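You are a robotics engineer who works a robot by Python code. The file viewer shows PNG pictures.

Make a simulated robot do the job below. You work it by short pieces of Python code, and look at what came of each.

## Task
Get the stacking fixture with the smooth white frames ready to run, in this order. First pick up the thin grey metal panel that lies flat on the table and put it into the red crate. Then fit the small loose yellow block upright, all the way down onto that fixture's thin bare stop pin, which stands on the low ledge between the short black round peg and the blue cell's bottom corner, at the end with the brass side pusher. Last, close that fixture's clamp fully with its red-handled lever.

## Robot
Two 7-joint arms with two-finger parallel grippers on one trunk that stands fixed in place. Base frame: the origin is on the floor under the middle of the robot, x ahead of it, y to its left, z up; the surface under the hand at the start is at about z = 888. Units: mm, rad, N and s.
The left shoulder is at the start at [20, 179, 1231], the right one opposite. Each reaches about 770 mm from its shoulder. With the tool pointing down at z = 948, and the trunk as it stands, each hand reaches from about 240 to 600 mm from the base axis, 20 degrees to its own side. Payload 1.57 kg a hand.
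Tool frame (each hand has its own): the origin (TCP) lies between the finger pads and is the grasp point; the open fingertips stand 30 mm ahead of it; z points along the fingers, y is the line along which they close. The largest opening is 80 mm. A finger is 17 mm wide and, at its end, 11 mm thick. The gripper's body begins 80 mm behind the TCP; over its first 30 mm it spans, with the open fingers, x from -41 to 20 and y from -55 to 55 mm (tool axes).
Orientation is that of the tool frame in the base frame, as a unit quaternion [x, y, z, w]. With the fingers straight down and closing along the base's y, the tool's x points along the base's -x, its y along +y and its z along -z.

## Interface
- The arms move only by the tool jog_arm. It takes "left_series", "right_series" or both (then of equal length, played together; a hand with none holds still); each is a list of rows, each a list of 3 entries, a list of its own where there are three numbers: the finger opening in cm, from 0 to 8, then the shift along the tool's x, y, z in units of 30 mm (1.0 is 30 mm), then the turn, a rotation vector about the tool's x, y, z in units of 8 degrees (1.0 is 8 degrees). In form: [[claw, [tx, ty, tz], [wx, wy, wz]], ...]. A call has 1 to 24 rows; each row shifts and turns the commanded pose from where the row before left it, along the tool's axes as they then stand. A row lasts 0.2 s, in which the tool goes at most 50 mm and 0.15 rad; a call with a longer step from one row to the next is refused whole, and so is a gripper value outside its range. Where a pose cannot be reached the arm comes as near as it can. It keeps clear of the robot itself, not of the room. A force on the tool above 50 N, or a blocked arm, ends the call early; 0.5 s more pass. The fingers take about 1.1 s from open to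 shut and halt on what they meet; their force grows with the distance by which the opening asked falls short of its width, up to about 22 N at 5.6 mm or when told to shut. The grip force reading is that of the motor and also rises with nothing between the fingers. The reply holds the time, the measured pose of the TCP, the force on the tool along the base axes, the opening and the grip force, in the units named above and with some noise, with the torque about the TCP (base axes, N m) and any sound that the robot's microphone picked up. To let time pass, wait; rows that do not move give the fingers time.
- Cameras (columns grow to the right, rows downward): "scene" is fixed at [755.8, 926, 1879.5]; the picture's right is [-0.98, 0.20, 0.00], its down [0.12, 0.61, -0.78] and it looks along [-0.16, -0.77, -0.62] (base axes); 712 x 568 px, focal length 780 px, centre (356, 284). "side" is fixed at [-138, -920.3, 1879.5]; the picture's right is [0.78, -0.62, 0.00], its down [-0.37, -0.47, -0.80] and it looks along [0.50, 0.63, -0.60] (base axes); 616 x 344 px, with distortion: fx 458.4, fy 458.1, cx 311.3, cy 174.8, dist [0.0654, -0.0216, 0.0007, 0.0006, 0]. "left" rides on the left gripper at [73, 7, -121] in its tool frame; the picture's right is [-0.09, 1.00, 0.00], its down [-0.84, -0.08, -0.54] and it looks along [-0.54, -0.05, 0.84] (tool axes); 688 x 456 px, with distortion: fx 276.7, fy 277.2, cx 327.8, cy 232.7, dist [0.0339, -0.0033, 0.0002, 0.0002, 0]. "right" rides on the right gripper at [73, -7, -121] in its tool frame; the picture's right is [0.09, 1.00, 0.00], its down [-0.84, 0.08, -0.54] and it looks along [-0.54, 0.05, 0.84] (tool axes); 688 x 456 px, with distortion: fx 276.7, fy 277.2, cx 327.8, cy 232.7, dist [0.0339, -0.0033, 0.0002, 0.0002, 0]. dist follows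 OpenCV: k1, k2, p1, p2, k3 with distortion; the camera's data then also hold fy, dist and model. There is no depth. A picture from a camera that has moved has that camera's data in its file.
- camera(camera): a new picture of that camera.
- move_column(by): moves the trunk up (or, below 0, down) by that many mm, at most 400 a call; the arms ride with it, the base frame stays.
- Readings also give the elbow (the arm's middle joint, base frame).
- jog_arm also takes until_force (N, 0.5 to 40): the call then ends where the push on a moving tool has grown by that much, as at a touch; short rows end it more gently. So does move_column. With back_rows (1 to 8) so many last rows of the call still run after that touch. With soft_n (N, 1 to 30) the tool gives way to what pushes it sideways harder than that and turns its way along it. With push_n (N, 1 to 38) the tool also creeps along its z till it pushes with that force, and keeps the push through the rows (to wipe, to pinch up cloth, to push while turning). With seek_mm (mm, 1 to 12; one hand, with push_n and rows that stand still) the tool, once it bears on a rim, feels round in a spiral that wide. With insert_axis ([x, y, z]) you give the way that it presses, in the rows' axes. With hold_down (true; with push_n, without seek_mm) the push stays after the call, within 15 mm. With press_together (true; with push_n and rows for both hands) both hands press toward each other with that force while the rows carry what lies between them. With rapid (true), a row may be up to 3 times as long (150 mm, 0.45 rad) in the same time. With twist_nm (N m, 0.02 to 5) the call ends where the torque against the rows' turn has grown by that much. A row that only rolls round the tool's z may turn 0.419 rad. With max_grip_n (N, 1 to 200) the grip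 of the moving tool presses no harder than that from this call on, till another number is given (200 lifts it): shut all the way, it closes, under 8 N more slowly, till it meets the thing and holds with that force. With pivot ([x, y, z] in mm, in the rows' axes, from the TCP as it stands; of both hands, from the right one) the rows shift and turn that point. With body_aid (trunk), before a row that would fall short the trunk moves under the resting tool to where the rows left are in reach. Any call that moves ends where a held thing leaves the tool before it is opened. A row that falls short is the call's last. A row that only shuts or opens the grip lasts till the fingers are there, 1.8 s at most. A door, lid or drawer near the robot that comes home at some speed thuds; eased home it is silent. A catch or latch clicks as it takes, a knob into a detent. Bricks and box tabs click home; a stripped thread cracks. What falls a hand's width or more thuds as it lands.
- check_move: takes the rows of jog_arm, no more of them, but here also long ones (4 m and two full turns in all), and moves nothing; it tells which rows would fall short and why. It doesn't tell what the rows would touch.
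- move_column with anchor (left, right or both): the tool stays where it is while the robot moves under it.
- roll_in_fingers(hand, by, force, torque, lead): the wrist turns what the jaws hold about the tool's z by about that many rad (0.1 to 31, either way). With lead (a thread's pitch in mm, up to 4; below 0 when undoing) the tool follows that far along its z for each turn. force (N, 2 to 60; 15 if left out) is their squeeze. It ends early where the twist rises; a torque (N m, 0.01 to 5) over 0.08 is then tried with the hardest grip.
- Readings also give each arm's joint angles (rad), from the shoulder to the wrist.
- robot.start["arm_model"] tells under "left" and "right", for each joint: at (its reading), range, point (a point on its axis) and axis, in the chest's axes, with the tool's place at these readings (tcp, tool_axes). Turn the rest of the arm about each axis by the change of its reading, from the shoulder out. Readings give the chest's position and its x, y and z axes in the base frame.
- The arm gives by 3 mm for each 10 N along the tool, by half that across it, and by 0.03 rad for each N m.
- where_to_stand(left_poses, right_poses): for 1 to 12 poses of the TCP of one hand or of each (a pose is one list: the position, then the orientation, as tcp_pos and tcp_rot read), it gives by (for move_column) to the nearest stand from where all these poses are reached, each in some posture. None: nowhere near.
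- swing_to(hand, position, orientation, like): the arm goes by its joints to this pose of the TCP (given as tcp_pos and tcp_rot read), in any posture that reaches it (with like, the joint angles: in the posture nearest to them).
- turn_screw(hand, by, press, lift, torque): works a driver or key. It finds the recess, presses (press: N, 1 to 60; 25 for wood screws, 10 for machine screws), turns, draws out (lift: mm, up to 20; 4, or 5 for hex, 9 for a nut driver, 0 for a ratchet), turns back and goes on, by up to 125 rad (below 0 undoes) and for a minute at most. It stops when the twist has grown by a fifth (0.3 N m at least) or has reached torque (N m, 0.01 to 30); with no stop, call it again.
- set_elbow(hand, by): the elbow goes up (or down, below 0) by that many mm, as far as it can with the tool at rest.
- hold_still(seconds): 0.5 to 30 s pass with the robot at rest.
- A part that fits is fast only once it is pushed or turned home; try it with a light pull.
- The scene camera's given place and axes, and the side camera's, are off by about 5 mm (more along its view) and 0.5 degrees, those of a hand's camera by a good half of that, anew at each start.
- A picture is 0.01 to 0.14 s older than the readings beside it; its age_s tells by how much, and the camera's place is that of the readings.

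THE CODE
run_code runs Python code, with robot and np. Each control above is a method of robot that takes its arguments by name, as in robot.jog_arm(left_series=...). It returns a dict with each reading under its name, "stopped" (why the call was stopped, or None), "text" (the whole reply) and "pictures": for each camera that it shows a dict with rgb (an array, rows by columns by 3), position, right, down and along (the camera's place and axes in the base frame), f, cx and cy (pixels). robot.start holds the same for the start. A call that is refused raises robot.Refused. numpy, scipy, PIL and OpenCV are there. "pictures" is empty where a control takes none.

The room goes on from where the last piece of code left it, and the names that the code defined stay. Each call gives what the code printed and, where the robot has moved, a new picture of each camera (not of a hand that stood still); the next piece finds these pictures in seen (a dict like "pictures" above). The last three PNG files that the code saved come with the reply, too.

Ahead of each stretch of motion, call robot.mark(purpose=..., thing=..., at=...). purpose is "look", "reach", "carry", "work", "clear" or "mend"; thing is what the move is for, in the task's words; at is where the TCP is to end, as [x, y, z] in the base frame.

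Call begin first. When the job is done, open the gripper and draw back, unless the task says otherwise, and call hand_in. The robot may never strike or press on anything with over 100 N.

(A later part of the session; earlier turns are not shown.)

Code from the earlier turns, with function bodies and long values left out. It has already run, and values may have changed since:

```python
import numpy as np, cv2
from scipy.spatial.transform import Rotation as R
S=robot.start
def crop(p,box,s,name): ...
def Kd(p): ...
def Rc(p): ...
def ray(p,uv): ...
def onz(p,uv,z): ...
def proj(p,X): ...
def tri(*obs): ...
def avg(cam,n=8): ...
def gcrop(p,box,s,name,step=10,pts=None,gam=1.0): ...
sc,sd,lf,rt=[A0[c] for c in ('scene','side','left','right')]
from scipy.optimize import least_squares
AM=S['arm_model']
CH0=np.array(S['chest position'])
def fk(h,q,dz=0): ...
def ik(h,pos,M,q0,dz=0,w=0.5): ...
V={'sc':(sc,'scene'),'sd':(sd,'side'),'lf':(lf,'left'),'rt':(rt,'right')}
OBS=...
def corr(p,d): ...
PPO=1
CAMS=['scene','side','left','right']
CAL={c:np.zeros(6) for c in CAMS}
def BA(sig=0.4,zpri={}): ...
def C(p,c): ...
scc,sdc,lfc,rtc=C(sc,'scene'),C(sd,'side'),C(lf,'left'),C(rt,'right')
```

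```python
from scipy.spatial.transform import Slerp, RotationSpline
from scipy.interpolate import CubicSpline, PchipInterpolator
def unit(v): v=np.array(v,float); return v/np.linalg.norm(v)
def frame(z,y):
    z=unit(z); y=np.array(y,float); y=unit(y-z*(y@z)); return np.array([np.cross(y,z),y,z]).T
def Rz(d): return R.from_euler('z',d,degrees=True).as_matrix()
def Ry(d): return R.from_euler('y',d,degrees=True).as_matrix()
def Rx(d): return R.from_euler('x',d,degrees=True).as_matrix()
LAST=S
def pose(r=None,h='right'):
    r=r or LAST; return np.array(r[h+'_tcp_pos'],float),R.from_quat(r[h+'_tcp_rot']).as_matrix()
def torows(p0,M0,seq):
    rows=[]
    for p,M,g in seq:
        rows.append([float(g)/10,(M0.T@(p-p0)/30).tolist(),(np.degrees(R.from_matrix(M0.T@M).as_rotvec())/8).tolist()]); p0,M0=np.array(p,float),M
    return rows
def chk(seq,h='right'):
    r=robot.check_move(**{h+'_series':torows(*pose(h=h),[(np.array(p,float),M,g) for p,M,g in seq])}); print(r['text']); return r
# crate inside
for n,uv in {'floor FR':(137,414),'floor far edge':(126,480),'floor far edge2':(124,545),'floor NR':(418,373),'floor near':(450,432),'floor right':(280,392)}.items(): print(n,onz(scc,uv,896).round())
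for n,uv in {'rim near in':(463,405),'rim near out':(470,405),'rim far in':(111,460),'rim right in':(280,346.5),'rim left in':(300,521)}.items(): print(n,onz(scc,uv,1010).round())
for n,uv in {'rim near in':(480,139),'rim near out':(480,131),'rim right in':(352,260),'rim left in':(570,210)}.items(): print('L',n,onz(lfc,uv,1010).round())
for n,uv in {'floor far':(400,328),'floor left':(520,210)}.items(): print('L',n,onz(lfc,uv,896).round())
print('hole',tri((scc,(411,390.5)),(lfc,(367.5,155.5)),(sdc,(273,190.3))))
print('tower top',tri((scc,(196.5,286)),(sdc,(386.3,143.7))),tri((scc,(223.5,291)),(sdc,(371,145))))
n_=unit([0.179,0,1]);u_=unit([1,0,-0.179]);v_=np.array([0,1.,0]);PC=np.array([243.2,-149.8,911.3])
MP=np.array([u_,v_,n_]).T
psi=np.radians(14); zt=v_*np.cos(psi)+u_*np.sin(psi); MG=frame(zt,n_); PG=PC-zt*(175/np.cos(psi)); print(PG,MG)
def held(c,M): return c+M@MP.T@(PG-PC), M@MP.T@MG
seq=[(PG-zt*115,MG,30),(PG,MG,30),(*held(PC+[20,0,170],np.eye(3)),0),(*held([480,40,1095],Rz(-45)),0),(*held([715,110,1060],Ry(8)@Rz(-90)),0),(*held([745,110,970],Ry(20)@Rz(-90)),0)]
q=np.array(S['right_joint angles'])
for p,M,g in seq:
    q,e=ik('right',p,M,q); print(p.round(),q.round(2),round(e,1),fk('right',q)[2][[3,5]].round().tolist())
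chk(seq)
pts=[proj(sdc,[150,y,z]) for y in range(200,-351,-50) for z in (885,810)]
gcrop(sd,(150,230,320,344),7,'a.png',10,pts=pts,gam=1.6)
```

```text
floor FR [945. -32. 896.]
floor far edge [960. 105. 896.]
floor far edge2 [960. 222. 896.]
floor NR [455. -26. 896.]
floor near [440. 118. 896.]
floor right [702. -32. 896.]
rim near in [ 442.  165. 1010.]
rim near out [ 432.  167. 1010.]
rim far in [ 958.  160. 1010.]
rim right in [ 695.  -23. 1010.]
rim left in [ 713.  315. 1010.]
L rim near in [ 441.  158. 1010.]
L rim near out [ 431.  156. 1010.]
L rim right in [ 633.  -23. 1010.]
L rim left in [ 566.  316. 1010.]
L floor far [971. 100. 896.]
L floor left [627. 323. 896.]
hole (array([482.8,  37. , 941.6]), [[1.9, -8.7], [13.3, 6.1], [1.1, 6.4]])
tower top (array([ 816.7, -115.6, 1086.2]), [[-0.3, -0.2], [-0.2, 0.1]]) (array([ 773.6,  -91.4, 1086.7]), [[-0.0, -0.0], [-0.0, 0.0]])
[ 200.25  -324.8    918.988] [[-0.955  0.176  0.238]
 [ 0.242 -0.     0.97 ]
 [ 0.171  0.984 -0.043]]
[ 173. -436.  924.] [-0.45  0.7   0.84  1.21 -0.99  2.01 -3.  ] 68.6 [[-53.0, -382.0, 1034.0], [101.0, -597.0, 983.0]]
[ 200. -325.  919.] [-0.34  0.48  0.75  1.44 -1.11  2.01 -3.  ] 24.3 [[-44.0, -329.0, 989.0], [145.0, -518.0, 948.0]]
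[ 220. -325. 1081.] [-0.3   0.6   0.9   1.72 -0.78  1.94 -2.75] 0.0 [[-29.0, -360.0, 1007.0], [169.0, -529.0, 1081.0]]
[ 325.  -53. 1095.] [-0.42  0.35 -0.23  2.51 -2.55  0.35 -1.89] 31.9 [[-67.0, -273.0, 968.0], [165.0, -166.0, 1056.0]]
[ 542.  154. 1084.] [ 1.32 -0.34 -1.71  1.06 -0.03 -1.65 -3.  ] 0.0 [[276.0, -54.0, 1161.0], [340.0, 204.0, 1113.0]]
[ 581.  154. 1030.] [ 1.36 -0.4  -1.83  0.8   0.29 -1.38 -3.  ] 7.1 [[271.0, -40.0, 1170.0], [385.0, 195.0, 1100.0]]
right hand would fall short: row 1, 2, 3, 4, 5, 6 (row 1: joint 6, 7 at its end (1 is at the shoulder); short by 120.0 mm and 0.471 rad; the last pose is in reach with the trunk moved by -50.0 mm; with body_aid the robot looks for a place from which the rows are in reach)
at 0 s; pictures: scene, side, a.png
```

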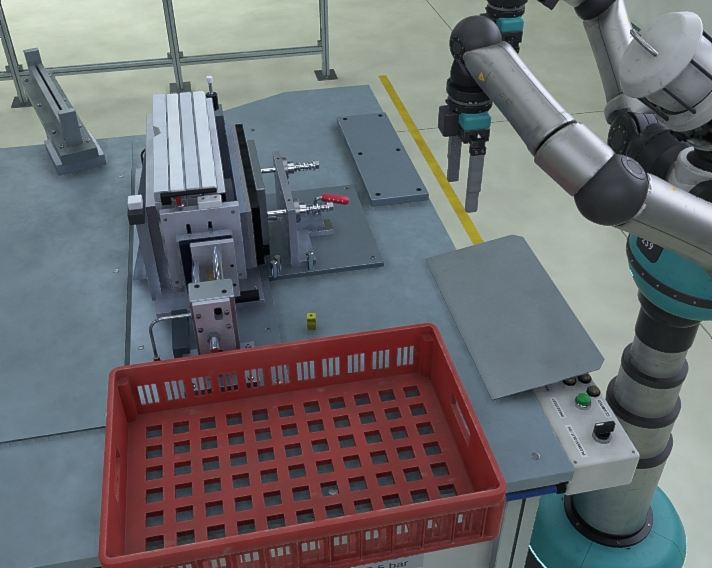

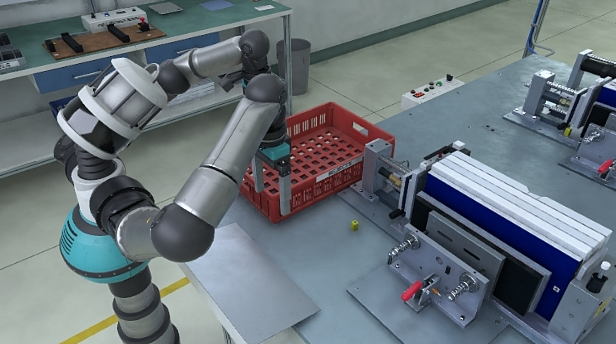

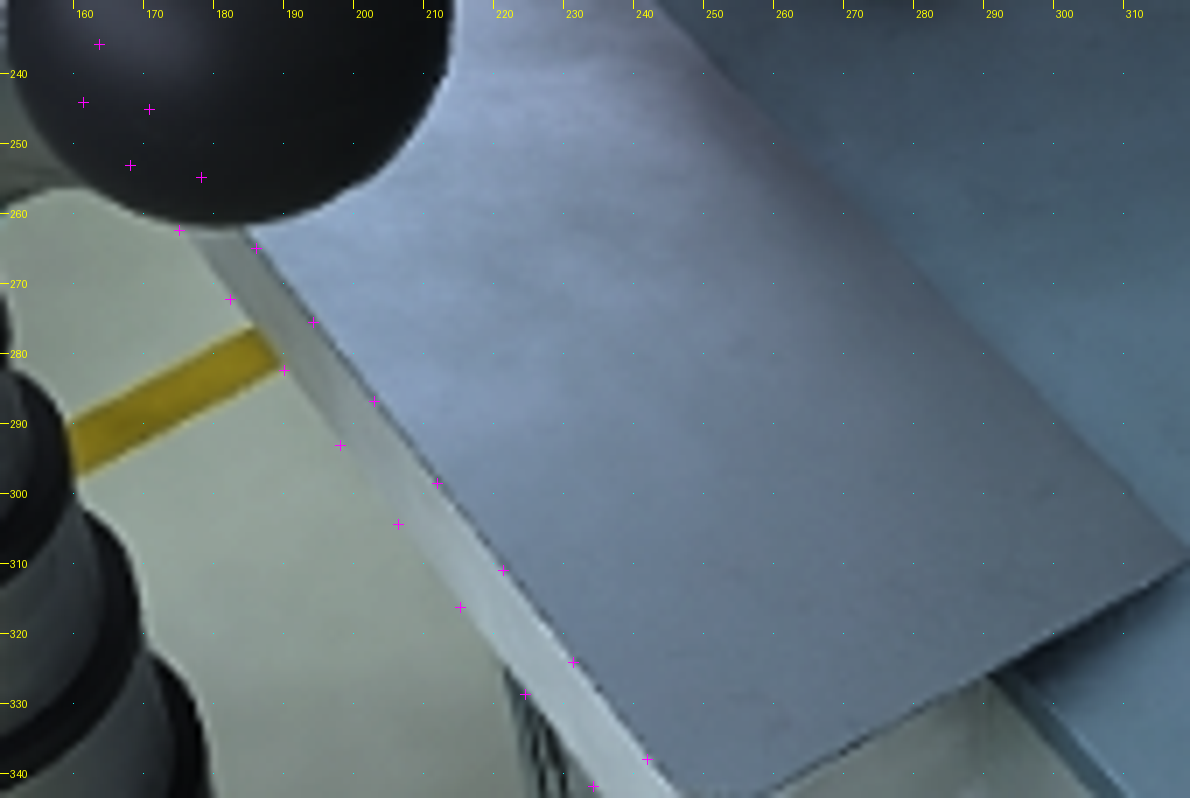

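```python
rng=np.random.default_rng(0)
RG=np.array(AM['right']['range'])
def fastfk(h):
    m=AM[h];Pn=np.array(m['point']);Ax=np.array([unit(a) for a in m['axis']]);at=np.array(m['at']);tcp=np.array(m['tcp']);TA=np.array(m['tool_axes']).T
    Ks=[np.array([[0,-a[2],a[1]],[a[2],0,-a[0]],[-a[1],a[0],0]]) for a in Ax];K2=[k@k for k in Ks];I=np.eye(3)
    def f(q,dz=0):
        Rm=I;t=CH0+[0,0,dz];ps=[];ax=[]
        for i in range(7):
            ps.append(Rm@Pn[i]+t);ax.append(Rm@Ax[i]);d=q[i]-at[i]
            Ri=I+np.sin(d)*Ks[i]+(1-np.cos(d))*K2[i]
            t=t+Rm@(Pn[i]-Ri@Pn[i]);Rm=Rm@Ri
        p=Rm@tcp+t;ps=np.array(ps);ax=np.array(ax)
        J=np.vstack([np.cross(ax,p-ps).T,200*ax.T])
        return p,Rm@TA,ps,J
    return f
FK={h:fastfk(h) for h in('left','right')}
def ik2(pos,M,q,dz=0,h='right',it=60,ns=0.0):
    q=np.array(q,float)
    for k in range(it):
        p,Mq,ps,J=FK[h](q,dz)
        e=np.r_[pos-p,200*cv2.Rodrigues(M@Mq.T)[0].ravel()]
        Ji=J.T@np.linalg.inv(J@J.T+100*np.eye(6))
        dq=Ji@e
        if ns and k<it-10:
            g=np.exp(-(q-RG[:,0])/.15)-np.exp(-(RG[:,1]-q)/.15)
            nv=np.linalg.svd(J)[2][-1]; dq+=ns*nv*(nv@g)
        elif np.linalg.norm(e)<.05: break
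        dq*=min(1,.4/(np.abs(dq).max()+1e-9)); q=np.clip(q+dq,RG[:,0],RG[:,1])
    return q,np.linalg.norm(e)
def marg(q): return np.minimum(q-RG[:,0],RG[:,1]-q).min()
def allik(pos,M,dz=0,n=24,h='right'):
    out=[]
    for i in range(n):
        q,e=ik2(pos,M,rng.uniform(RG[:,0],RG[:,1]),dz,h,it=70,ns=.3)
        if e<1: out.append((marg(q),q))
    out.sort(key=lambda a:-a[0]); return out
def grasp(psi_d,xoff=None,dep=35):
    psi=np.radians(psi_d); zt=v_*np.cos(psi)+u_*np.sin(psi); M=frame(zt,n_)
    xo=-(210-dep)*np.tan(psi) if xoff is None else xoff
    return PC-v_*(210-dep)+u_*xo,M
import time;t0=time.time()
for ps_ in (14,20,26):
  for dz in (-200,-120,-50,30,100):
    p,M=grasp(ps_); o=allik(p,M,dz,16)
    print(ps_,dz,p.round(),[(round(m,2),q.round(2).tolist(),FK['right'](q,dz)[2][3].round().tolist()) for m,q in o[:1]])
print(time.time()-t0)
```

```text
14 -200 [ 200. -325.  919.] [(np.float64(0.24), [-0.62, 0.77, 0.98, 1.83, 2.57, -1.76, 0.46], [-78.0, -398.0, 865.0])]
14 -120 [ 200. -325.  919.] [(np.float64(0.48), [1.2, 1.83, -2.0, 1.68, 0.03, 1.5, 2.52], [-31.0, -466.0, 1119.0])]
14 -50 [ 200. -325.  919.] [(np.float64(0.47), [0.71, 1.6, -1.8, 1.49, 0.19, 1.53, 2.24], [28.0, -470.0, 1162.0])]
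14 30 [ 200. -325.  919.] [(np.float64(0.38), [0.55, 1.32, -1.81, 1.15, 0.27, 1.62, 2.1], [66.0, -454.0, 1174.0])]
14 100 [ 200. -325.  919.] [(np.float64(0.21), [0.18, 0.98, -1.22, 0.64, 0.01, 1.8, 2.21], [62.0, -406.0, 1152.0])]
20 -200 [ 181. -325.  923.] [(np.float64(0.45), [0.77, 2.12, -1.58, 1.92, 0.2, 1.48, 2.52], [-68.0, -442.0, 1122.0])]
20 -120 [ 181. -325.  923.] [(np.float64(0.32), [2.49, 1.08, 2.21, 1.78, -2.5, -1.69, -1.36], [106.0, -446.0, 1194.0])]
20 -50 [ 181. -325.  923.] [(np.float64(0.53), [0.3, 1.68, -1.53, 1.6, 0.31, 1.48, 2.09], [21.0, -471.0, 1185.0])]
20 30 [ 181. -325.  923.] [(np.float64(0.31), [-0.62, 0.77, 0.36, 1.29, 2.43, -1.7, -0.36], [-74.0, -388.0, 1081.0])]
20 100 [ 181. -325.  923.] [(np.float64(0.31), [0.36, 1.11, -1.83, 0.87, 0.45, 1.7, 1.97], [68.0, -427.0, 1185.0])]
26 -200 [ 159. -325.  926.] [(np.float64(0.34), [0.54, 2.23, -1.59, 2.0, 0.33, 1.49, 2.3], [-60.0, -427.0, 1164.0])]
26 -120 [ 159. -325.  926.] [(np.float64(0.57), [0.53, 1.98, -1.72, 1.87, 0.32, 1.43, 2.13], [-29.0, -456.0, 1188.0])]
26 -50 [ 159. -325.  926.] [(np.float64(0.53), [-0.03, 1.75, -1.38, 1.69, 0.46, 1.48, 1.89], [27.0, -470.0, 1206.0])]
26 30 [ 159. -325.  926.] [(np.float64(0.52), [-0.13, 1.47, -1.26, 1.4, 0.39, 1.48, 1.92], [22.0, -466.0, 1204.0])]
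26 100 [ 159. -325.  926.] [(np.float64(0.46), [-0.34, 1.12, -0.77, 1.03, 0.07, 1.54, 2.12], [-9.0, -432.0, 1188.0])]
2.5530009269714355
at 0 s; pictures: none, as the robot has not moved
```

```python
def handpts(h,r=None):
    p,M=pose(r,h)
    return np.array([p+M@np.array(a,float) for a in [(0,0,0),(0,45,30),(0,-45,30),(-41,55,-80),(20,55,-80),(-41,-55,-80),(20,-55,-80),(73,7 if h=='left' else -7,-121),(0,0,-211)]])
gcrop(sc,(410,0,570,220),6,'a.png',20,pts=np.vstack([proj(scc,handpts('left')),proj(scc,handpts('right'))]),gam=.6)
gcrop(sd,(190,20,320,225),6,'b.png',20,pts=np.vstack([proj(sdc,handpts('left')),proj(sdc,handpts('right'))]),gam=.6)
```

```text
at 0 s; pictures: a.png, b.png
```

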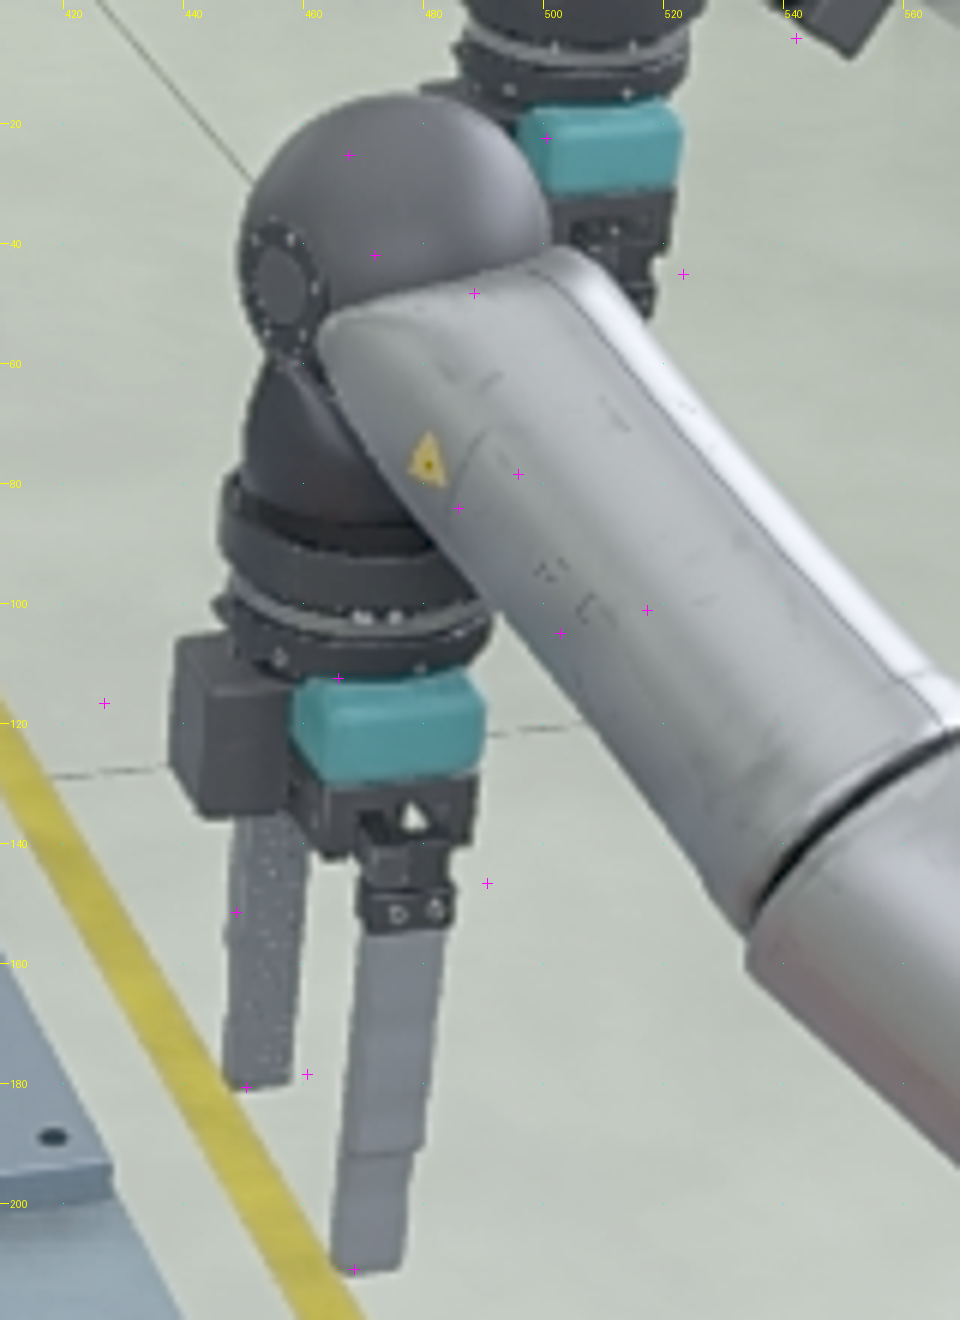

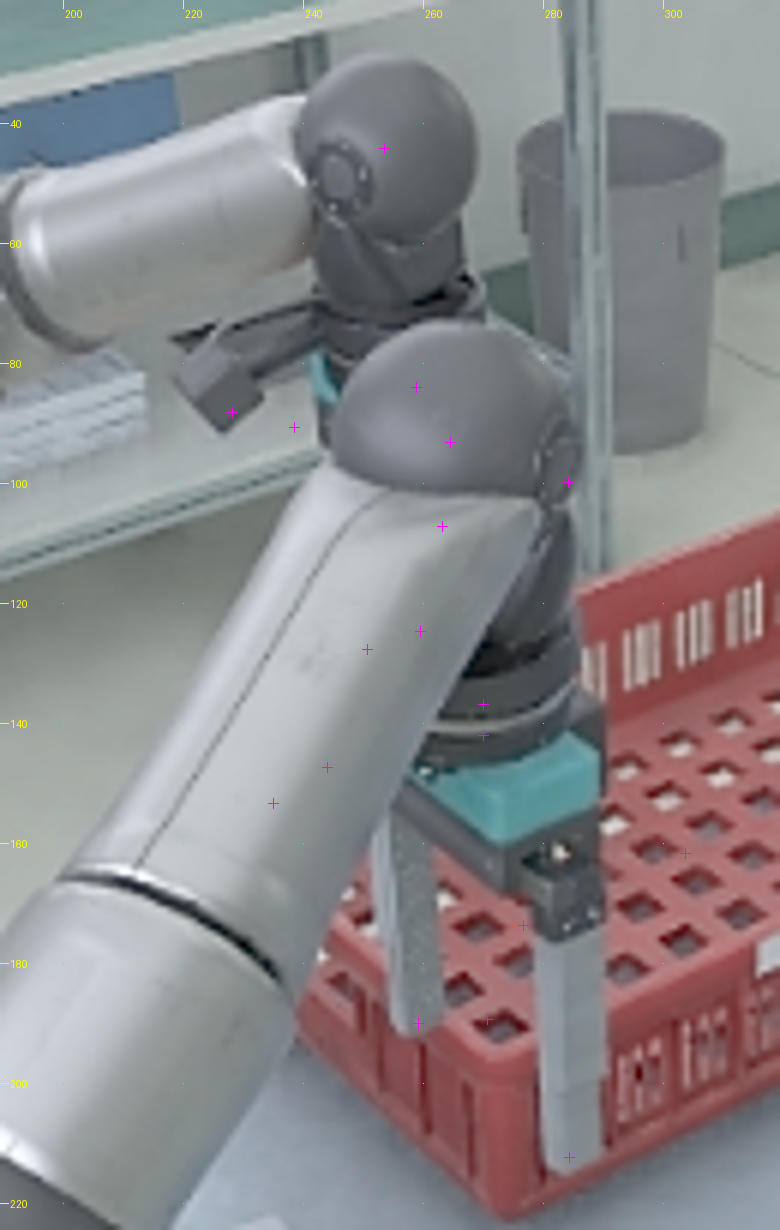

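```python
FLIP=Rz(180)
def pframe(psi_d):
    psi=np.radians(psi_d); return frame(v_*np.cos(psi)+u_*np.sin(psi),-n_)
def ppt(x,y,h=0): return PC+u_*(x-PC[0])/u_[0]+v_*(y-PC[1])+n_*h
PG=ppt(188,-325);MG=pframe(15)
Ppre=ppt(115,-405);Mpre=pframe(35)
q0=np.array(S['right_joint angles'])
qpre,e=ik2(Ppre,Mpre,[0,1.4,-1.2,1.2,.3,1.6,-1.2],ns=.3);print(qpre,e,FK['right'](qpre)[2][3])
path=[]
for s in np.linspace(0,1,7)[1:]:
    p,M,ps,_=FK['right'](q0+(qpre-q0)*s); print(p.round(),M[:,2].round(2),ps[3].round()); path.append((p,R.from_matrix(M).as_matrix(),30))
carry=[(PG,MG,30),(*held(PC+[5,0,60],MP),0),(*held([300,-125,1075],Rz(-5)),0),(*held([450,-20,1100],Rz(-25)),0),(*held([590,70,1100],Rz(-52)),0),(*held([690,115,1075],Ry(5)@Rz(-80)),0),(*held([735,115,1020],Ry(14)@Rz(-87)),0),(*held([745,115,975],Ry(19)@Rz(-87)),0)]
def pitchframe(p,yaw=0): return Rz(yaw)@Ry(p)@frame([1,0,0],[0,0,-1])
rel=[(np.array([570,160,1020]),pitchframe(40,0),80),(np.array([550,160,965]),pitchframe(57,0),80)]
q=qpre
for p,M,g in carry+rel:
    q,e=ik2(p,M,q,ns=.1); print(p.round(),q.round(2),round(e,1),FK['right'](q)[2][[3,5]].round().tolist())
chk(path+carry+rel)
```

```text
[-0.296  1.569 -1.362  1.266  0.621  1.767 -1.321] 5.795052166573838e-08 [  17.934 -469.716 1202.581]
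[ 242. -319. 1241.] [-0.3   0.38 -0.87] [  43. -434. 1372.]
[ 234. -323. 1187.] [-0.4   0.72 -0.57] [  52. -450. 1337.]
[ 227. -333. 1134.] [-0.28  0.93 -0.23] [  53. -461. 1300.]
[ 213. -352. 1073.] [-0.  1.  0.] [  47. -468. 1264.]
[ 179. -378. 1003.] [0.32 0.95 0.04] [  35. -471. 1231.]
[ 115. -405.  934.] [ 0.56  0.82 -0.1 ] [  18. -470. 1203.]
[ 188. -325.  921.] [-0.04  1.46 -1.1   1.34  0.17  1.55 -0.97] 0.0 [[31.0, -465.0, 1172.0], [135.0, -528.0, 931.0]]
[ 193. -325.  981.] [-0.06  1.67 -1.1   1.55  0.26  1.53 -0.98] 0.0 [[33.0, -471.0, 1233.0], [140.0, -528.0, 991.0]]
[ 229. -295. 1075.] [ 0.02  1.94 -1.1   1.88  0.48  1.43 -1.12] 0.0 [[32.0, -459.0, 1312.0], [157.0, -492.0, 1075.0]]
[ 325. -155. 1100.] [ 0.25  1.72 -0.96  2.41  1.13  0.57 -1.59] 0.0 [[31.0, -470.0, 1255.0], [190.0, -316.0, 1100.0]]
[ 417.    6. 1100.] [ 1.54  0.58 -2.13  2.37  2.66  1.49 -2.77] 0.0 [[277.0, -317.0, 1209.0], [224.0, -76.0, 1100.0]]
[ 508.  140. 1091.] [ 1.24 -0.14 -1.66  1.47  2.86  1.71 -3.  ] 21.4 [[289.0, -111.0, 1136.0], [300.0, 158.0, 1109.0]]
[ 562.  162. 1063.] [ 1.18 -0.37 -1.48  0.93  2.86  1.49 -3.  ] 41.8 [[263.0, -46.0, 1134.0], [362.0, 204.0, 1113.0]]
[ 577.  162. 1033.] [ 1.15 -0.4  -1.42  0.75  2.86  1.37 -3.  ] 48.7 [[257.0, -39.0, 1129.0], [390.0, 194.0, 1096.0]]
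[ 570  160 1020] [ 1.12 -0.16 -1.21  1.23  2.86  1.35 -3.  ] 160.2 [[279.0, -105.0, 1116.0], [387.0, 139.0, 1160.0]]
[550 160 965] [ 1.   -0.18 -1.03  1.22  2.86  1.4  -3.  ] 211.5 [[265.0, -102.0, 1091.0], [399.0, 125.0, 1153.0]]
right hand would fall short: row 11, 12, 13, 14, 15, 16 (row 11: joint 4 at its end (1 is at the shoulder); short by 116.0 mm and 0.314 rad; another posture of the arm reaches the last pose; with body_aid the robot looks for a place from which the rows are in reach)
at 0 s; pictures: scene, side
```

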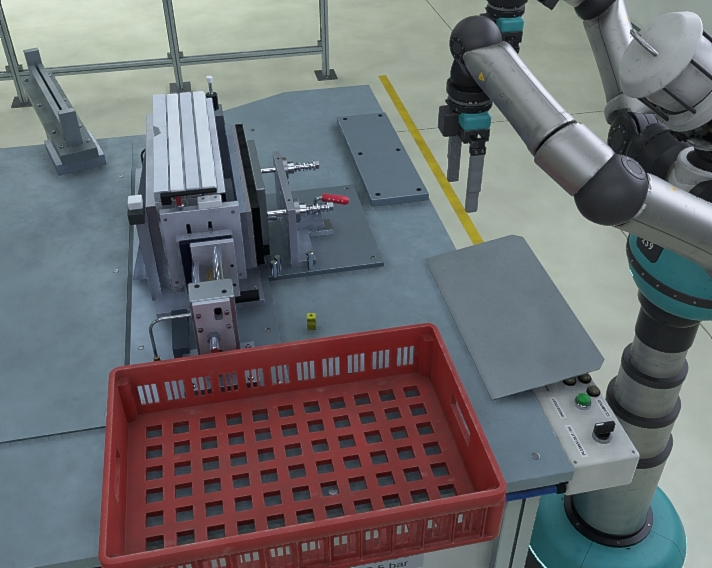

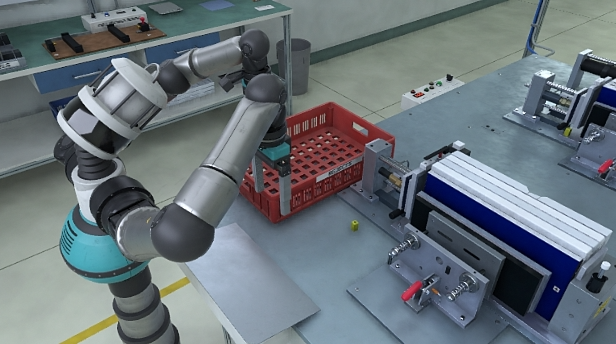

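```python
def ortho(M): return R.from_matrix(M).as_matrix()
def corners(p,M):
    loc=np.array([[105,-210,0],[105,210,0],[-105,210,0],[-105,-210,0]])
    w=PC+loc@MP.T; return p+(w-PG)@MG@M.T
pa,Ma=held([300,-135,1050],Rz(-3)@Ry(4))
qa,e=ik2(pa,Ma,[0.3,1.5,-1.3,1.8,0.1,1.4,-1.0]);print(qa,e)
pb,Mb=held([735,112,1040],Ry(10)@Rz(-87))
for q_ in ([1.32,-0.34,-1.71,1.06,-0.03,-1.65,0.1],[1.5,-0.34,-2.0,1.06,0.3,-1.65,0.1]):
    qb,e=ik2(pb,Mb,q_);print(qb,e,FK['right'](qb)[2][3])
qb,e=ik2(pb,Mb,[1.32,-0.34,-1.71,1.06,-0.03,-1.65,0.1])
sw=[]
for s in np.linspace(0,1,11):
    q=qa+(qb-qa)*s;p,M,ps,_=FK['right'](q); M=ortho(M); sw.append((p,M,0)); print(p.round(),M[:,2].round(2),M[:,1].round(2),ps[[3,5]].round().tolist(),corners(p,M).round().tolist())
end=[(*held([745,112,975],Ry(19)@Rz(-87)),0)]
chk(path+[(PG,MG,30),(*held(PC+[5,0,60],MP),0)]+sw+end+rel)
```

```text
[ 0.294  1.815 -1.253  1.763  0.324  1.419 -0.908] 0.004781772387501136
[ 1.299 -0.362 -1.699  0.954 -0.025 -1.533  0.129] 0.02169486928763174 [ 272.37   -49.032 1157.151]
[ 1.445 -0.396 -1.93   0.954  0.248 -1.517  0.279] 0.043382732134987875 [ 275.79   -41.675 1188.885]
[ 235. -307. 1054.] [ 0.31  0.95 -0.02] [-0.07  0.   -1.  ] [[16.0, -468.0, 1276.0], [170.0, -507.0, 1058.0]] [[394.0, -350.0, 1043.0], [416.0, 69.0, 1043.0], [206.0, 80.0, 1057.0], [184.0, -339.0, 1057.0]]
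[ 290. -287.  978.] [ 0.42  0.9  -0.13] [-0.19 -0.05 -0.98] [[35.0, -470.0, 1216.0], [202.0, -476.0, 1004.0]] [[440.0, -351.0, 953.0], [513.0, 61.0, 918.0], [310.0, 100.0, 954.0], [237.0, -312.0, 989.0]]
[ 349. -254.  911.] [ 0.5   0.83 -0.24] [-0.3  -0.09 -0.95] [[65.0, -459.0, 1162.0], [243.0, -429.0, 961.0]] [[486.0, -338.0, 875.0], [601.0, 60.0, 802.0], [409.0, 125.0, 857.0], [294.0, -272.0, 930.0]]
[ 407. -211.  859.] [ 0.56  0.75 -0.35] [-0.41 -0.11 -0.91] [[104.0, -435.0, 1117.0], [289.0, -369.0, 931.0]] [[530.0, -312.0, 815.0], [679.0, 64.0, 702.0], [503.0, 155.0, 771.0], [353.0, -221.0, 884.0]]
[ 462. -159.  825.] [ 0.61  0.66 -0.45] [-0.49 -0.13 -0.86] [[148.0, -398.0, 1085.0], [335.0, -297.0, 918.0]] [[569.0, -276.0, 780.0], [749.0, 71.0, 626.0], [590.0, 186.0, 701.0], [410.0, -161.0, 855.0]]
[ 513. -102.  812.] [ 0.66  0.54 -0.53] [-0.55 -0.14 -0.82] [[191.0, -351.0, 1068.0], [375.0, -216.0, 922.0]] [[603.0, -234.0, 773.0], [813.0, 75.0, 583.0], [672.0, 214.0, 654.0], [463.0, -95.0, 844.0]]
[555. -44. 822.] [ 0.71  0.41 -0.57] [-0.57 -0.13 -0.81] [[231.0, -296.0, 1065.0], [405.0, -129.0, 942.0]] [[628.0, -189.0, 796.0], [873.0, 74.0, 579.0], [752.0, 235.0, 638.0], [506.0, -28.0, 854.0]]
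[586.  13. 857.] [ 0.79  0.26 -0.56] [-0.55 -0.12 -0.83] [[262.0, -235.0, 1075.0], [421.0, -41.0, 975.0]] [[638.0, -143.0, 845.0], [927.0, 66.0, 622.0], [827.0, 246.0, 662.0], [539.0, 38.0, 884.0]]
[601.  67. 913.] [ 0.87  0.1  -0.49] [-0.48 -0.09 -0.87] [[280.0, -172.0, 1097.0], [419.0, 46.0, 1016.0]] [[629.0, -95.0, 915.0], [966.0, 52.0, 712.0], [892.0, 248.0, 732.0], [555.0, 100.0, 935.0]]
[594. 116. 987.] [ 0.93 -0.06 -0.36] [-0.36 -0.05 -0.93] [[284.0, -109.0, 1126.0], [398.0, 128.0, 1062.0]] [[595.0, -49.0, 996.0], [978.0, 36.0, 844.0], [934.0, 241.0, 849.0], [552.0, 157.0, 1001.0]]
[ 560.  159. 1071.] [ 0.96 -0.21 -0.17] [-0.17  0.   -0.98] [[272.0, -49.0, 1157.0], [357.0, 202.0, 1107.0]] [[534.0, -4.0, 1075.0], [947.0, 18.0, 1003.0], [936.0, 228.0, 1005.0], [523.0, 206.0, 1077.0]]
right hand would fall short: row 20 (row 20: joint 2 at its end (1 is at the shoulder); short by 5.0 mm and 0.017 rad; another posture of the arm reaches the last pose; with body_aid the robot looks for a place from which the rows are in reach)
at 0 s; pictures: scene, side
```

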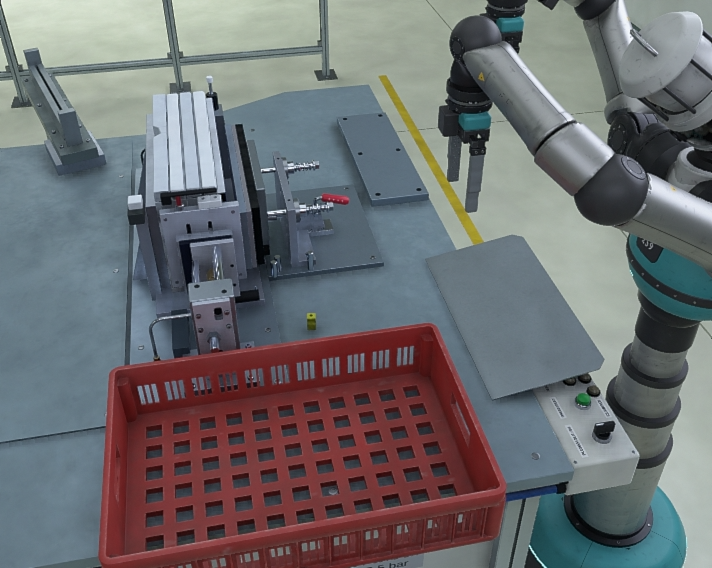

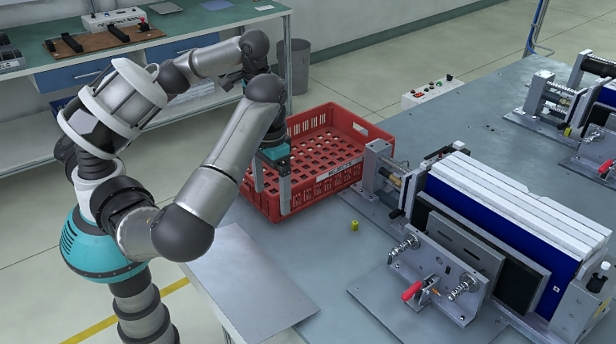

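```python
def optpath(qa,qb,N=12,zmin=1060):
    Q0=np.array([qa+(qb-qa)*s for s in np.linspace(0,1,N+1)])
    def f(x):
        Q=np.vstack([qa,x.reshape(-1,7),qb]); r=[]
        F=[FK['right'](q) for q in Q]; Cn=np.array([corners(a[0],a[1]) for a in F])
        r.append(np.diff(Q,axis=0).ravel()*100); r.append(np.diff(Q,2,axis=0).ravel()*200)
        r.append(np.diff(Cn,axis=0).ravel()*.3); r.append(np.diff(Cn,2,axis=0).ravel()*.6)
        for i in range(1,N):
            p,M,ps,_=F[i]; s=i/N
            zm=min(zmin,1035+200*s,1005+200*(1-s))
            r.append(np.minimum(Cn[i][:,2]-zm,0)*3)
            r.append(np.maximum(Cn[i][:,2]-1130,0)*2)
            r.append([M[2,0]*400,max(ps[5][2]-1125,0)*2,(Q[i][4]-.15)*60,max(Q[i][3]-2.2,0)*200])
        return np.concatenate(r)
    s=least_squares(f,Q0[1:-1].ravel(),max_nfev=30)
    return np.vstack([qa,s.x.reshape(-1,7),qb])
pb,Mb=held([725,108,1045],Ry(9)@Rz(-85))
qb,e=ik2(pb,Mb,[1.32,-0.34,-1.71,1.06,-0.03,-1.65,0.1])
qa,e=ik2(pa,Ma,[0.3,1.4,-1.3,1.8,0.0,1.4,-0.9])
Q=optpath(qa,qb,10)
sw=[]
for q in Q:
    p,M,ps,_=FK['right'](q); M=ortho(M); sw.append((p,M,0)); print(q.round(2),p.round(),M[:,2].round(2),ps[[3,5]].round().tolist(),corners(p,M).round().astype(int).tolist())
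end=[(*held([740,108,975],Ry(19)@Rz(-85)),0)]
for dzz in (0,-15,15):
    chk(path+[(PG,MG,30),(*held(PC+[5,0,60],MP),0)]+[(p+[0,0,dzz],M,g) for p,M,g in sw]+end+rel)
```

```text
[ 0.29  1.82 -1.25  1.76  0.33  1.42 -0.91] [ 235. -307. 1054.] [ 0.31  0.95 -0.02] [[17.0, -468.0, 1277.0], [170.0, -507.0, 1058.0]] [[394, -350, 1043], [416, 69, 1043], [206, 80, 1057], [184, -339, 1057]]
[ 0.47  1.7  -1.19  1.84  0.3   1.13 -0.79] [ 304. -263. 1063.] [ 0.37  0.93 -0.02] [[25.0, -471.0, 1246.0], [227.0, -458.0, 1067.0]] [[460, -316, 1061], [508, 102, 1054], [299, 125, 1058], [252, -292, 1064]]
[ 0.63  1.56 -1.16  1.91  0.26  0.83 -0.67] [ 366. -217. 1074.] [ 0.44  0.9  -0.04] [[47.0, -470.0, 1215.0], [273.0, -406.0, 1082.0]] [[517, -283, 1075], [599, 129, 1060], [393, 170, 1061], [311, -242, 1076]]
[ 0.76  1.41 -1.15  1.96  0.19  0.5  -0.54] [ 420. -171. 1085.] [ 0.53  0.84 -0.06] [[79.0, -462.0, 1186.0], [309.0, -348.0, 1098.0]] [[564, -252, 1085], [688, 149, 1060], [487, 211, 1063], [363, -190, 1088]]
[ 0.87  1.23 -1.17  1.99  0.11  0.16 -0.43] [ 467. -123. 1095.] [ 0.63  0.77 -0.08] [[121.0, -444.0, 1161.0], [335.0, -285.0, 1113.0]] [[600, -222, 1094], [772, 160, 1060], [581, 247, 1064], [409, -135, 1099]]
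[ 0.97  1.03 -1.22  2.    0.   -0.19 -0.33] [ 506.  -75. 1101.] [ 0.73  0.67 -0.1 ] [[169.0, -414.0, 1142.0], [352.0, -216.0, 1122.0]] [[623, -191, 1101], [848, 162, 1060], [671, 275, 1065], [447, -78, 1106]]
[ 1.06  0.8  -1.3   1.96 -0.1  -0.54 -0.24] [ 537.  -26. 1105.] [ 0.83  0.55 -0.11] [[218.0, -369.0, 1130.0], [362.0, -140.0, 1127.0]] [[634, -159, 1104], [911, 154, 1060], [754, 294, 1066], [477, -19, 1110]]
[ 1.15  0.56 -1.41  1.87 -0.18 -0.88 -0.15] [ 557.   23. 1105.] [ 0.91  0.39 -0.11] [[261.0, -309.0, 1128.0], [366.0, -59.0, 1129.0]] [[630, -124, 1104], [956, 135, 1058], [826, 300, 1063], [500, 40, 1110]]
[ 1.22  0.29 -1.51  1.7  -0.19 -1.18 -0.06] [ 566.   71. 1099.] [ 0.97  0.22 -0.13] [[291.0, -235.0, 1135.0], [363.0, 25.0, 1127.0]] [[610, -88, 1098], [979, 106, 1044], [882, 292, 1051], [513, 98, 1105]]
[ 1.28  0.01 -1.61  1.46 -0.14 -1.43  0.05] [ 563.  114. 1088.] [ 0.99  0.02 -0.15] [[300.0, -154.0, 1147.0], [356.0, 109.0, 1120.0]] [[575, -51, 1087], [973, 67, 1025], [915, 269, 1032], [517, 151, 1094]]
[ 1.31 -0.27 -1.71  1.14 -0.04 -1.6   0.15] [ 548.  149. 1073.] [ 0.97 -0.17 -0.15] [[283.0, -74.0, 1156.0], [344.0, 185.0, 1105.0]] [[527, -15, 1076], [941, 22, 1011], [923, 231, 1014], [509, 194, 1079]]
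every row is in reach
every row is in reach
every row is in reach
at 0 s; pictures: scene, side
```

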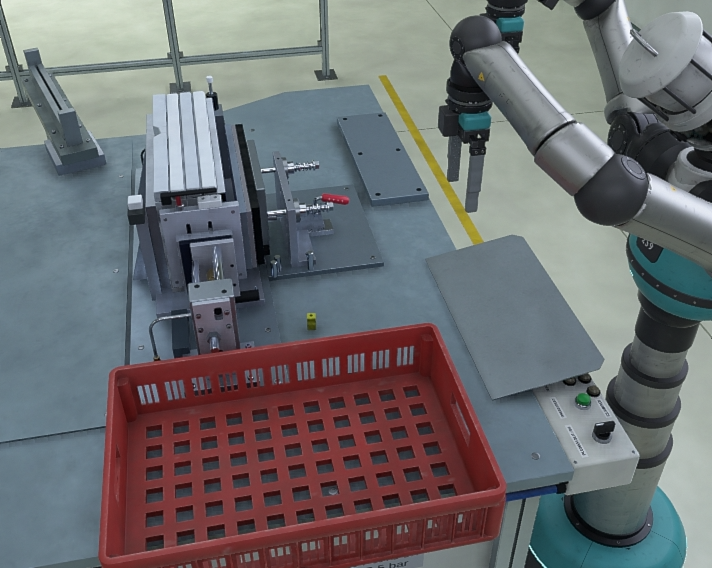

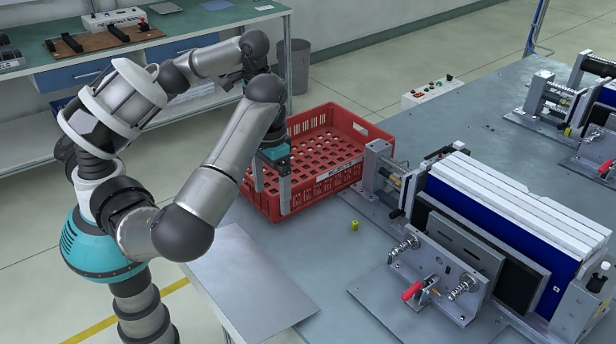

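```python
CMD={}
GAP={'right':80,'left':80}
def plan(wps,vs=40,ws=0.13,n=None,h='right',start=None,ease=.2):
    p0,M0=start or pose(h=h)
    P=np.array([p0]+[np.array(w[0],float) for w in wps]);Rs=R.from_matrix([M0]+[w[1] for w in wps]);G=np.array([GAP[h]]+[w[2] for w in wps],float)
    d=np.maximum(np.hypot(np.linalg.norm(np.diff(P,axis=0),axis=1)/vs,(Rs[:-1].inv()*Rs[1:]).magnitude()/ws),1e-3)
    t=np.r_[0,np.cumsum(d)]
    fp=PchipInterpolator(t,P) if len(P)>2 else (lambda x: P[0]+np.outer(np.atleast_1d(x)/t[-1],P[1]-P[0]))
    qs=Rs.as_quat()
    for i in range(1,len(qs)):
        if qs[i]@qs[i-1]<0: qs[i]*=-1
    fr=(lambda x: R.from_quat(PchipInterpolator(t,qs)(x))) if len(P)>2 else Slerp(t,Rs)
    tt=np.linspace(0,t[-1],400);pp=fp(tt);rr=fr(tt)
    c=np.r_[0,np.cumsum(np.maximum(np.linalg.norm(np.diff(pp,axis=0),axis=1)/vs,(rr[:-1].inv()*rr[1:]).magnitude()/ws)+1e-9)]
    if n is None: n=max(1,int(np.ceil(c[-1]/(1-ease))))
    x=np.linspace(0,1,201);v=np.minimum(1,np.minimum(x,1-x)/ease) if ease>0 else np.ones(201);s=np.r_[0,np.cumsum((v[1:]+v[:-1]))];s/=s[-1]
    ti=np.interp(np.interp(np.arange(1,n+1)/n,x,s)*c[-1],c,tt)
    return list(zip(fp(ti),fr(ti).as_matrix(),np.interp(ti,t,G)))
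def show(r,h='right'):
    p,M=pose(r,h)
    print('t',r['t'],'stop',r['stopped'],'pos',p,'z',M[:,2].round(3),'y',M[:,1].round(3),'F',r[h+'_contact_force'],'T',r[h+'_wrist_torque'],'gap',r[h+'_finger_gap'],r[h+'_gripper_force'],'q',r[h+'_joint angles'],'elb',r[h+'_elbow'],'chest',r['chest position'])
def run(seq,h='right',start=None,**kw):
    global LAST
    rows=torows(*(start or pose(h=h)),seq)
    for i in range(0,len(rows),24):
        r=robot.jog_arm(**{h+'_series':rows[i:i+24]},**kw); LAST=r; show(r,h)
        if r['stopped']: break
    GAP[h]=seq[-1][2]; CMD[h]=seq[-1][:2]
    p,M=pose(r,h); print('err',(p-seq[-1][0]).round(1),np.degrees(R.from_matrix(M@seq[-1][1].T).as_rotvec()).round(2))
    return r
seq=plan([([150,-400,1060],Slerp([0,1],R.from_matrix([pose()[1],Mpre]))(.72).as_matrix(),36),(Ppre,Mpre,28)],ws=.145,ease=.13)
print(len(seq)); r=chk(seq)
full=chk(seq[3::4][:-1]+[seq[-1],(PG,MG,30),(*held(PC+[5,0,60],MP),0)]+sw+end+rel)
for p,M,g in seq[::3]: print(p.round(),M[:,2].round(2),(p+M@[100,0,-140]).round())
if 'every row' in r['text'] and 'every row' in full['text']:
    robot.mark(purpose='reach',thing='thin grey metal panel',at=PG.tolist())
    r=run(seq); print(r['text'])
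```

```text
21
right hand would fall short: row 7, 8, 9, 10, 11, 12, 13, 14, 15, 16, 17, 18, 19, 20, 21 (row 7: joint 6, 7 at its end (1 is at the shoulder); short by 19.0 mm and 0.14 rad; another posture of the arm reaches the last pose; with body_aid the robot looks for a place from which the rows are in reach)
right hand would fall short: row 2, 3, 4, 5, 6, 7, 8, 9, 10, 11, 12, 13, 14, 15, 16, 17, 18, 19, 20, 21 (row 2: joint 6, 7 at its end (1 is at the shoulder); short by 39.0 mm and 0.279 rad; another posture of the arm reaches the last pose; with body_aid the robot looks for a place from which the rows are in reach)
[ 248. -316. 1305.] [ 0.02 -0.   -1.  ] [ 145. -317. 1443.]
[ 230. -337. 1270.] [ 0.26 -0.02 -0.97] [ 101. -361. 1381.]
[ 209. -361. 1221.] [ 0.52  0.03 -0.85] [  65. -420. 1295.]
[ 186. -381. 1165.] [ 0.71  0.17 -0.68] [  51. -480. 1203.]
[ 163. -396. 1098.] [ 0.8   0.37 -0.48] [  56. -530. 1109.]
[ 138. -402. 1022.] [ 0.76  0.58 -0.28] [  76. -563. 1019.]
[ 120. -405.  952.] [ 0.62  0.78 -0.13] [ 108. -577.  949.]
at 0 s; pictures: scene, side
```

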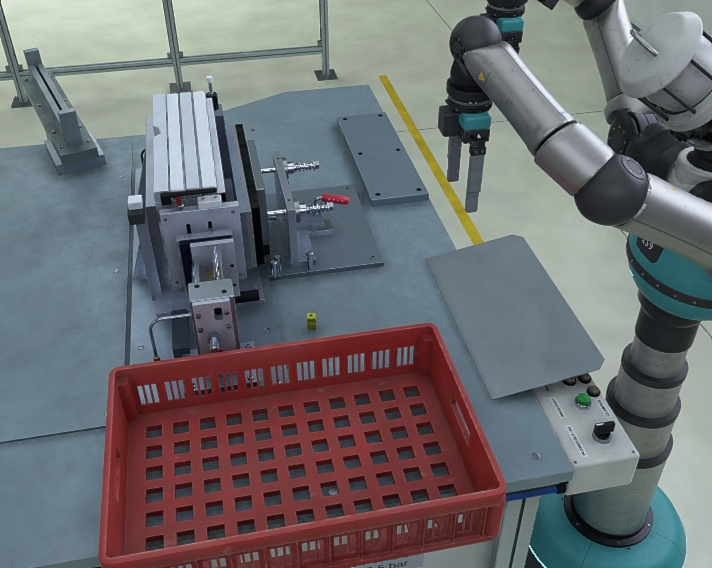

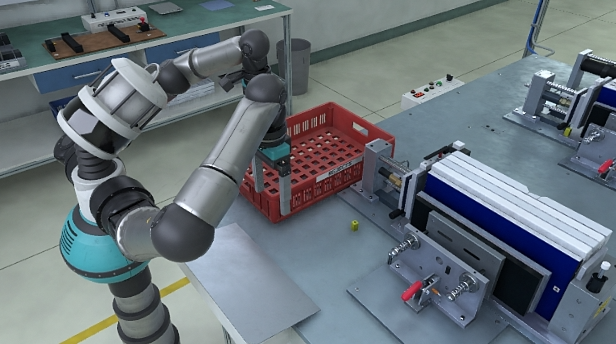

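```python
p0,M0=pose()
rv=R.from_matrix(M0.T@Mpre).as_rotvec();a=np.linalg.norm(rv);rv2=rv/a*(a-2*np.pi);print(np.degrees(a))
wp=[]
for s in (.25,.5,.75,1):
    p=p0+(Ppre-p0)*s+np.array([0,-14,0])*np.sin(np.pi*s**1.5)
    wp.append((p,M0@R.from_rotvec(rv2*s).as_matrix(),max(28,80-65*s)))
seq=plan(wp,n=24,ease=.06)
print(max(np.linalg.norm(x[2])*np.radians(8) for x in torows(p0,M0,seq)))
r=chk(seq)
full=chk(seq[3::4][:-1]+[seq[-1],(PG,MG,30),(*held(PC+[5,0,60],MP),0)]+sw+end+rel)
for p,M,g in seq[::3]: print(p.round(),M[:,2].round(2),(p+M@[100,0,-140]).round())
if 'every row' in r['text'] and 'every row' in full['text']:
    robot.mark(purpose='reach',thing='thin grey metal panel',at=PG.tolist())
    r=run(seq); print(r['text'])
```

```text
148.4995507366392
0.16362765454858558
every row is in reach
every row is in reach
[ 247. -316. 1302.] [-0.04  0.01 -1.  ] [ 153. -313. 1446.]
[ 230. -330. 1255.] [-0.33  0.15 -0.93] [ 190. -316. 1421.]
[ 212. -346. 1203.] [-0.53  0.37 -0.77] [ 232. -342. 1373.]
[ 194. -362. 1154.] [-0.57  0.62 -0.54] [ 266. -387. 1308.]
[ 176. -377. 1104.] [-0.45  0.84 -0.31] [ 278. -444. 1224.]
[ 159. -390. 1055.] [-0.2   0.97 -0.13] [ 262. -502. 1134.]
[ 140. -398. 1004.] [ 0.12  0.99 -0.04] [ 217. -548. 1042.]
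[ 122. -404.  955.] [ 0.45  0.89 -0.06] [ 149. -574.  962.]
Traceback (most recent call last):
  File "code15", line 15, in <module>
    r=run(seq); print(r['text'])
  File "code14", line 27, in run
    r=robot.jog_arm(**{h+'_series':rows[i:i+24]},**kw); LAST=r; show(r,h)
Refused: row 2 steps farther than a row can; nothing moved
at 0 s; pictures: scene, side
```

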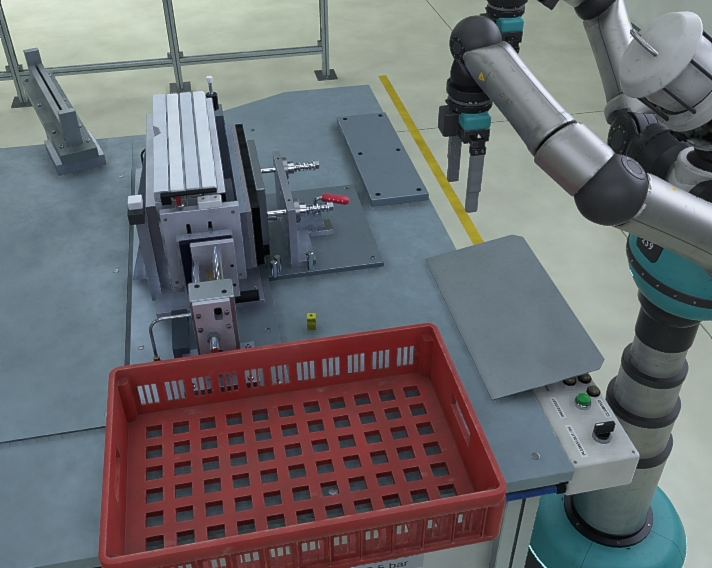

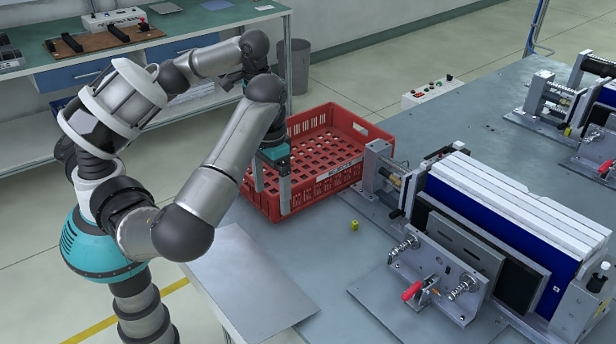

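```python
seq=plan(wp,n=24,ease=.14)
robot.mark(purpose='reach',thing='thin grey metal panel',at=PG.tolist())
r=run(seq,rapid=True); print(r['text'])
rt1=avg('right'); gcrop(rt1,(150,60,520,400),3,'a.png',20,gam=.7)
```

```text
t 5.2 stop None pos [ 113.3 -403.6  934.1] z [ 0.57   0.815 -0.103] y [-0.18   0.001 -0.984] F [0.2, 0.5, -0.5] T [0.02, -0.02, -0.01] gap 29.0 0.0 q [-0.688, 1.576, -0.981, 1.281, 0.63, 1.765, -1.332] elb [17.6, -472.0, 1204.0] chest [0.5, 0.7, 1230.9]
err [-1.7  1.4 -0.1] [ 0.    0.22 -0.38]
t: 5.2
left_tcp_pos: [398.8, -44.7, 1276.5]
left_tcp_rot: [-0.001, 1.0, 0.0, -0.001]
left_contact_force: [1.9, -0.2, -0.2]
left_wrist_torque: [0.01, -0.01, 0.03]
left_finger_gap: 79.9
left_gripper_force: 0.0
left_joint angles: [2.026, 0.044, -1.314, 1.08, 1.876, -2.011, 1.168]
left_elbow: [278.8, 165.9, 1364.9]
right_tcp_pos: [113.3, -403.6, 934.1]
right_tcp_rot: [0.69, -0.275, 0.153, -0.652]
right_contact_force: [0.2, 0.5, -0.5]
right_wrist_torque: [0.02, -0.02, -0.01]
right_finger_gap: 29.0
right_gripper_force: 0.0
right_joint angles: [-0.688, 1.576, -0.981, 1.281, 0.63, 1.765, -1.332]
right_elbow: [17.6, -472.0, 1204.0]
right joints allow a turn about the tool's z of: [4.189, -1.571]
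trunk travel left (down, up): [-284.0, 286.0]
chest position: [0.5, 0.7, 1230.9]
chest axes: [[1.0, 0.0, 0.0], [0.0, 1.0, 0.0], [0.0, 0.0, 1.0]]
at 5 s; pictures: scene, right, side, a.png
```

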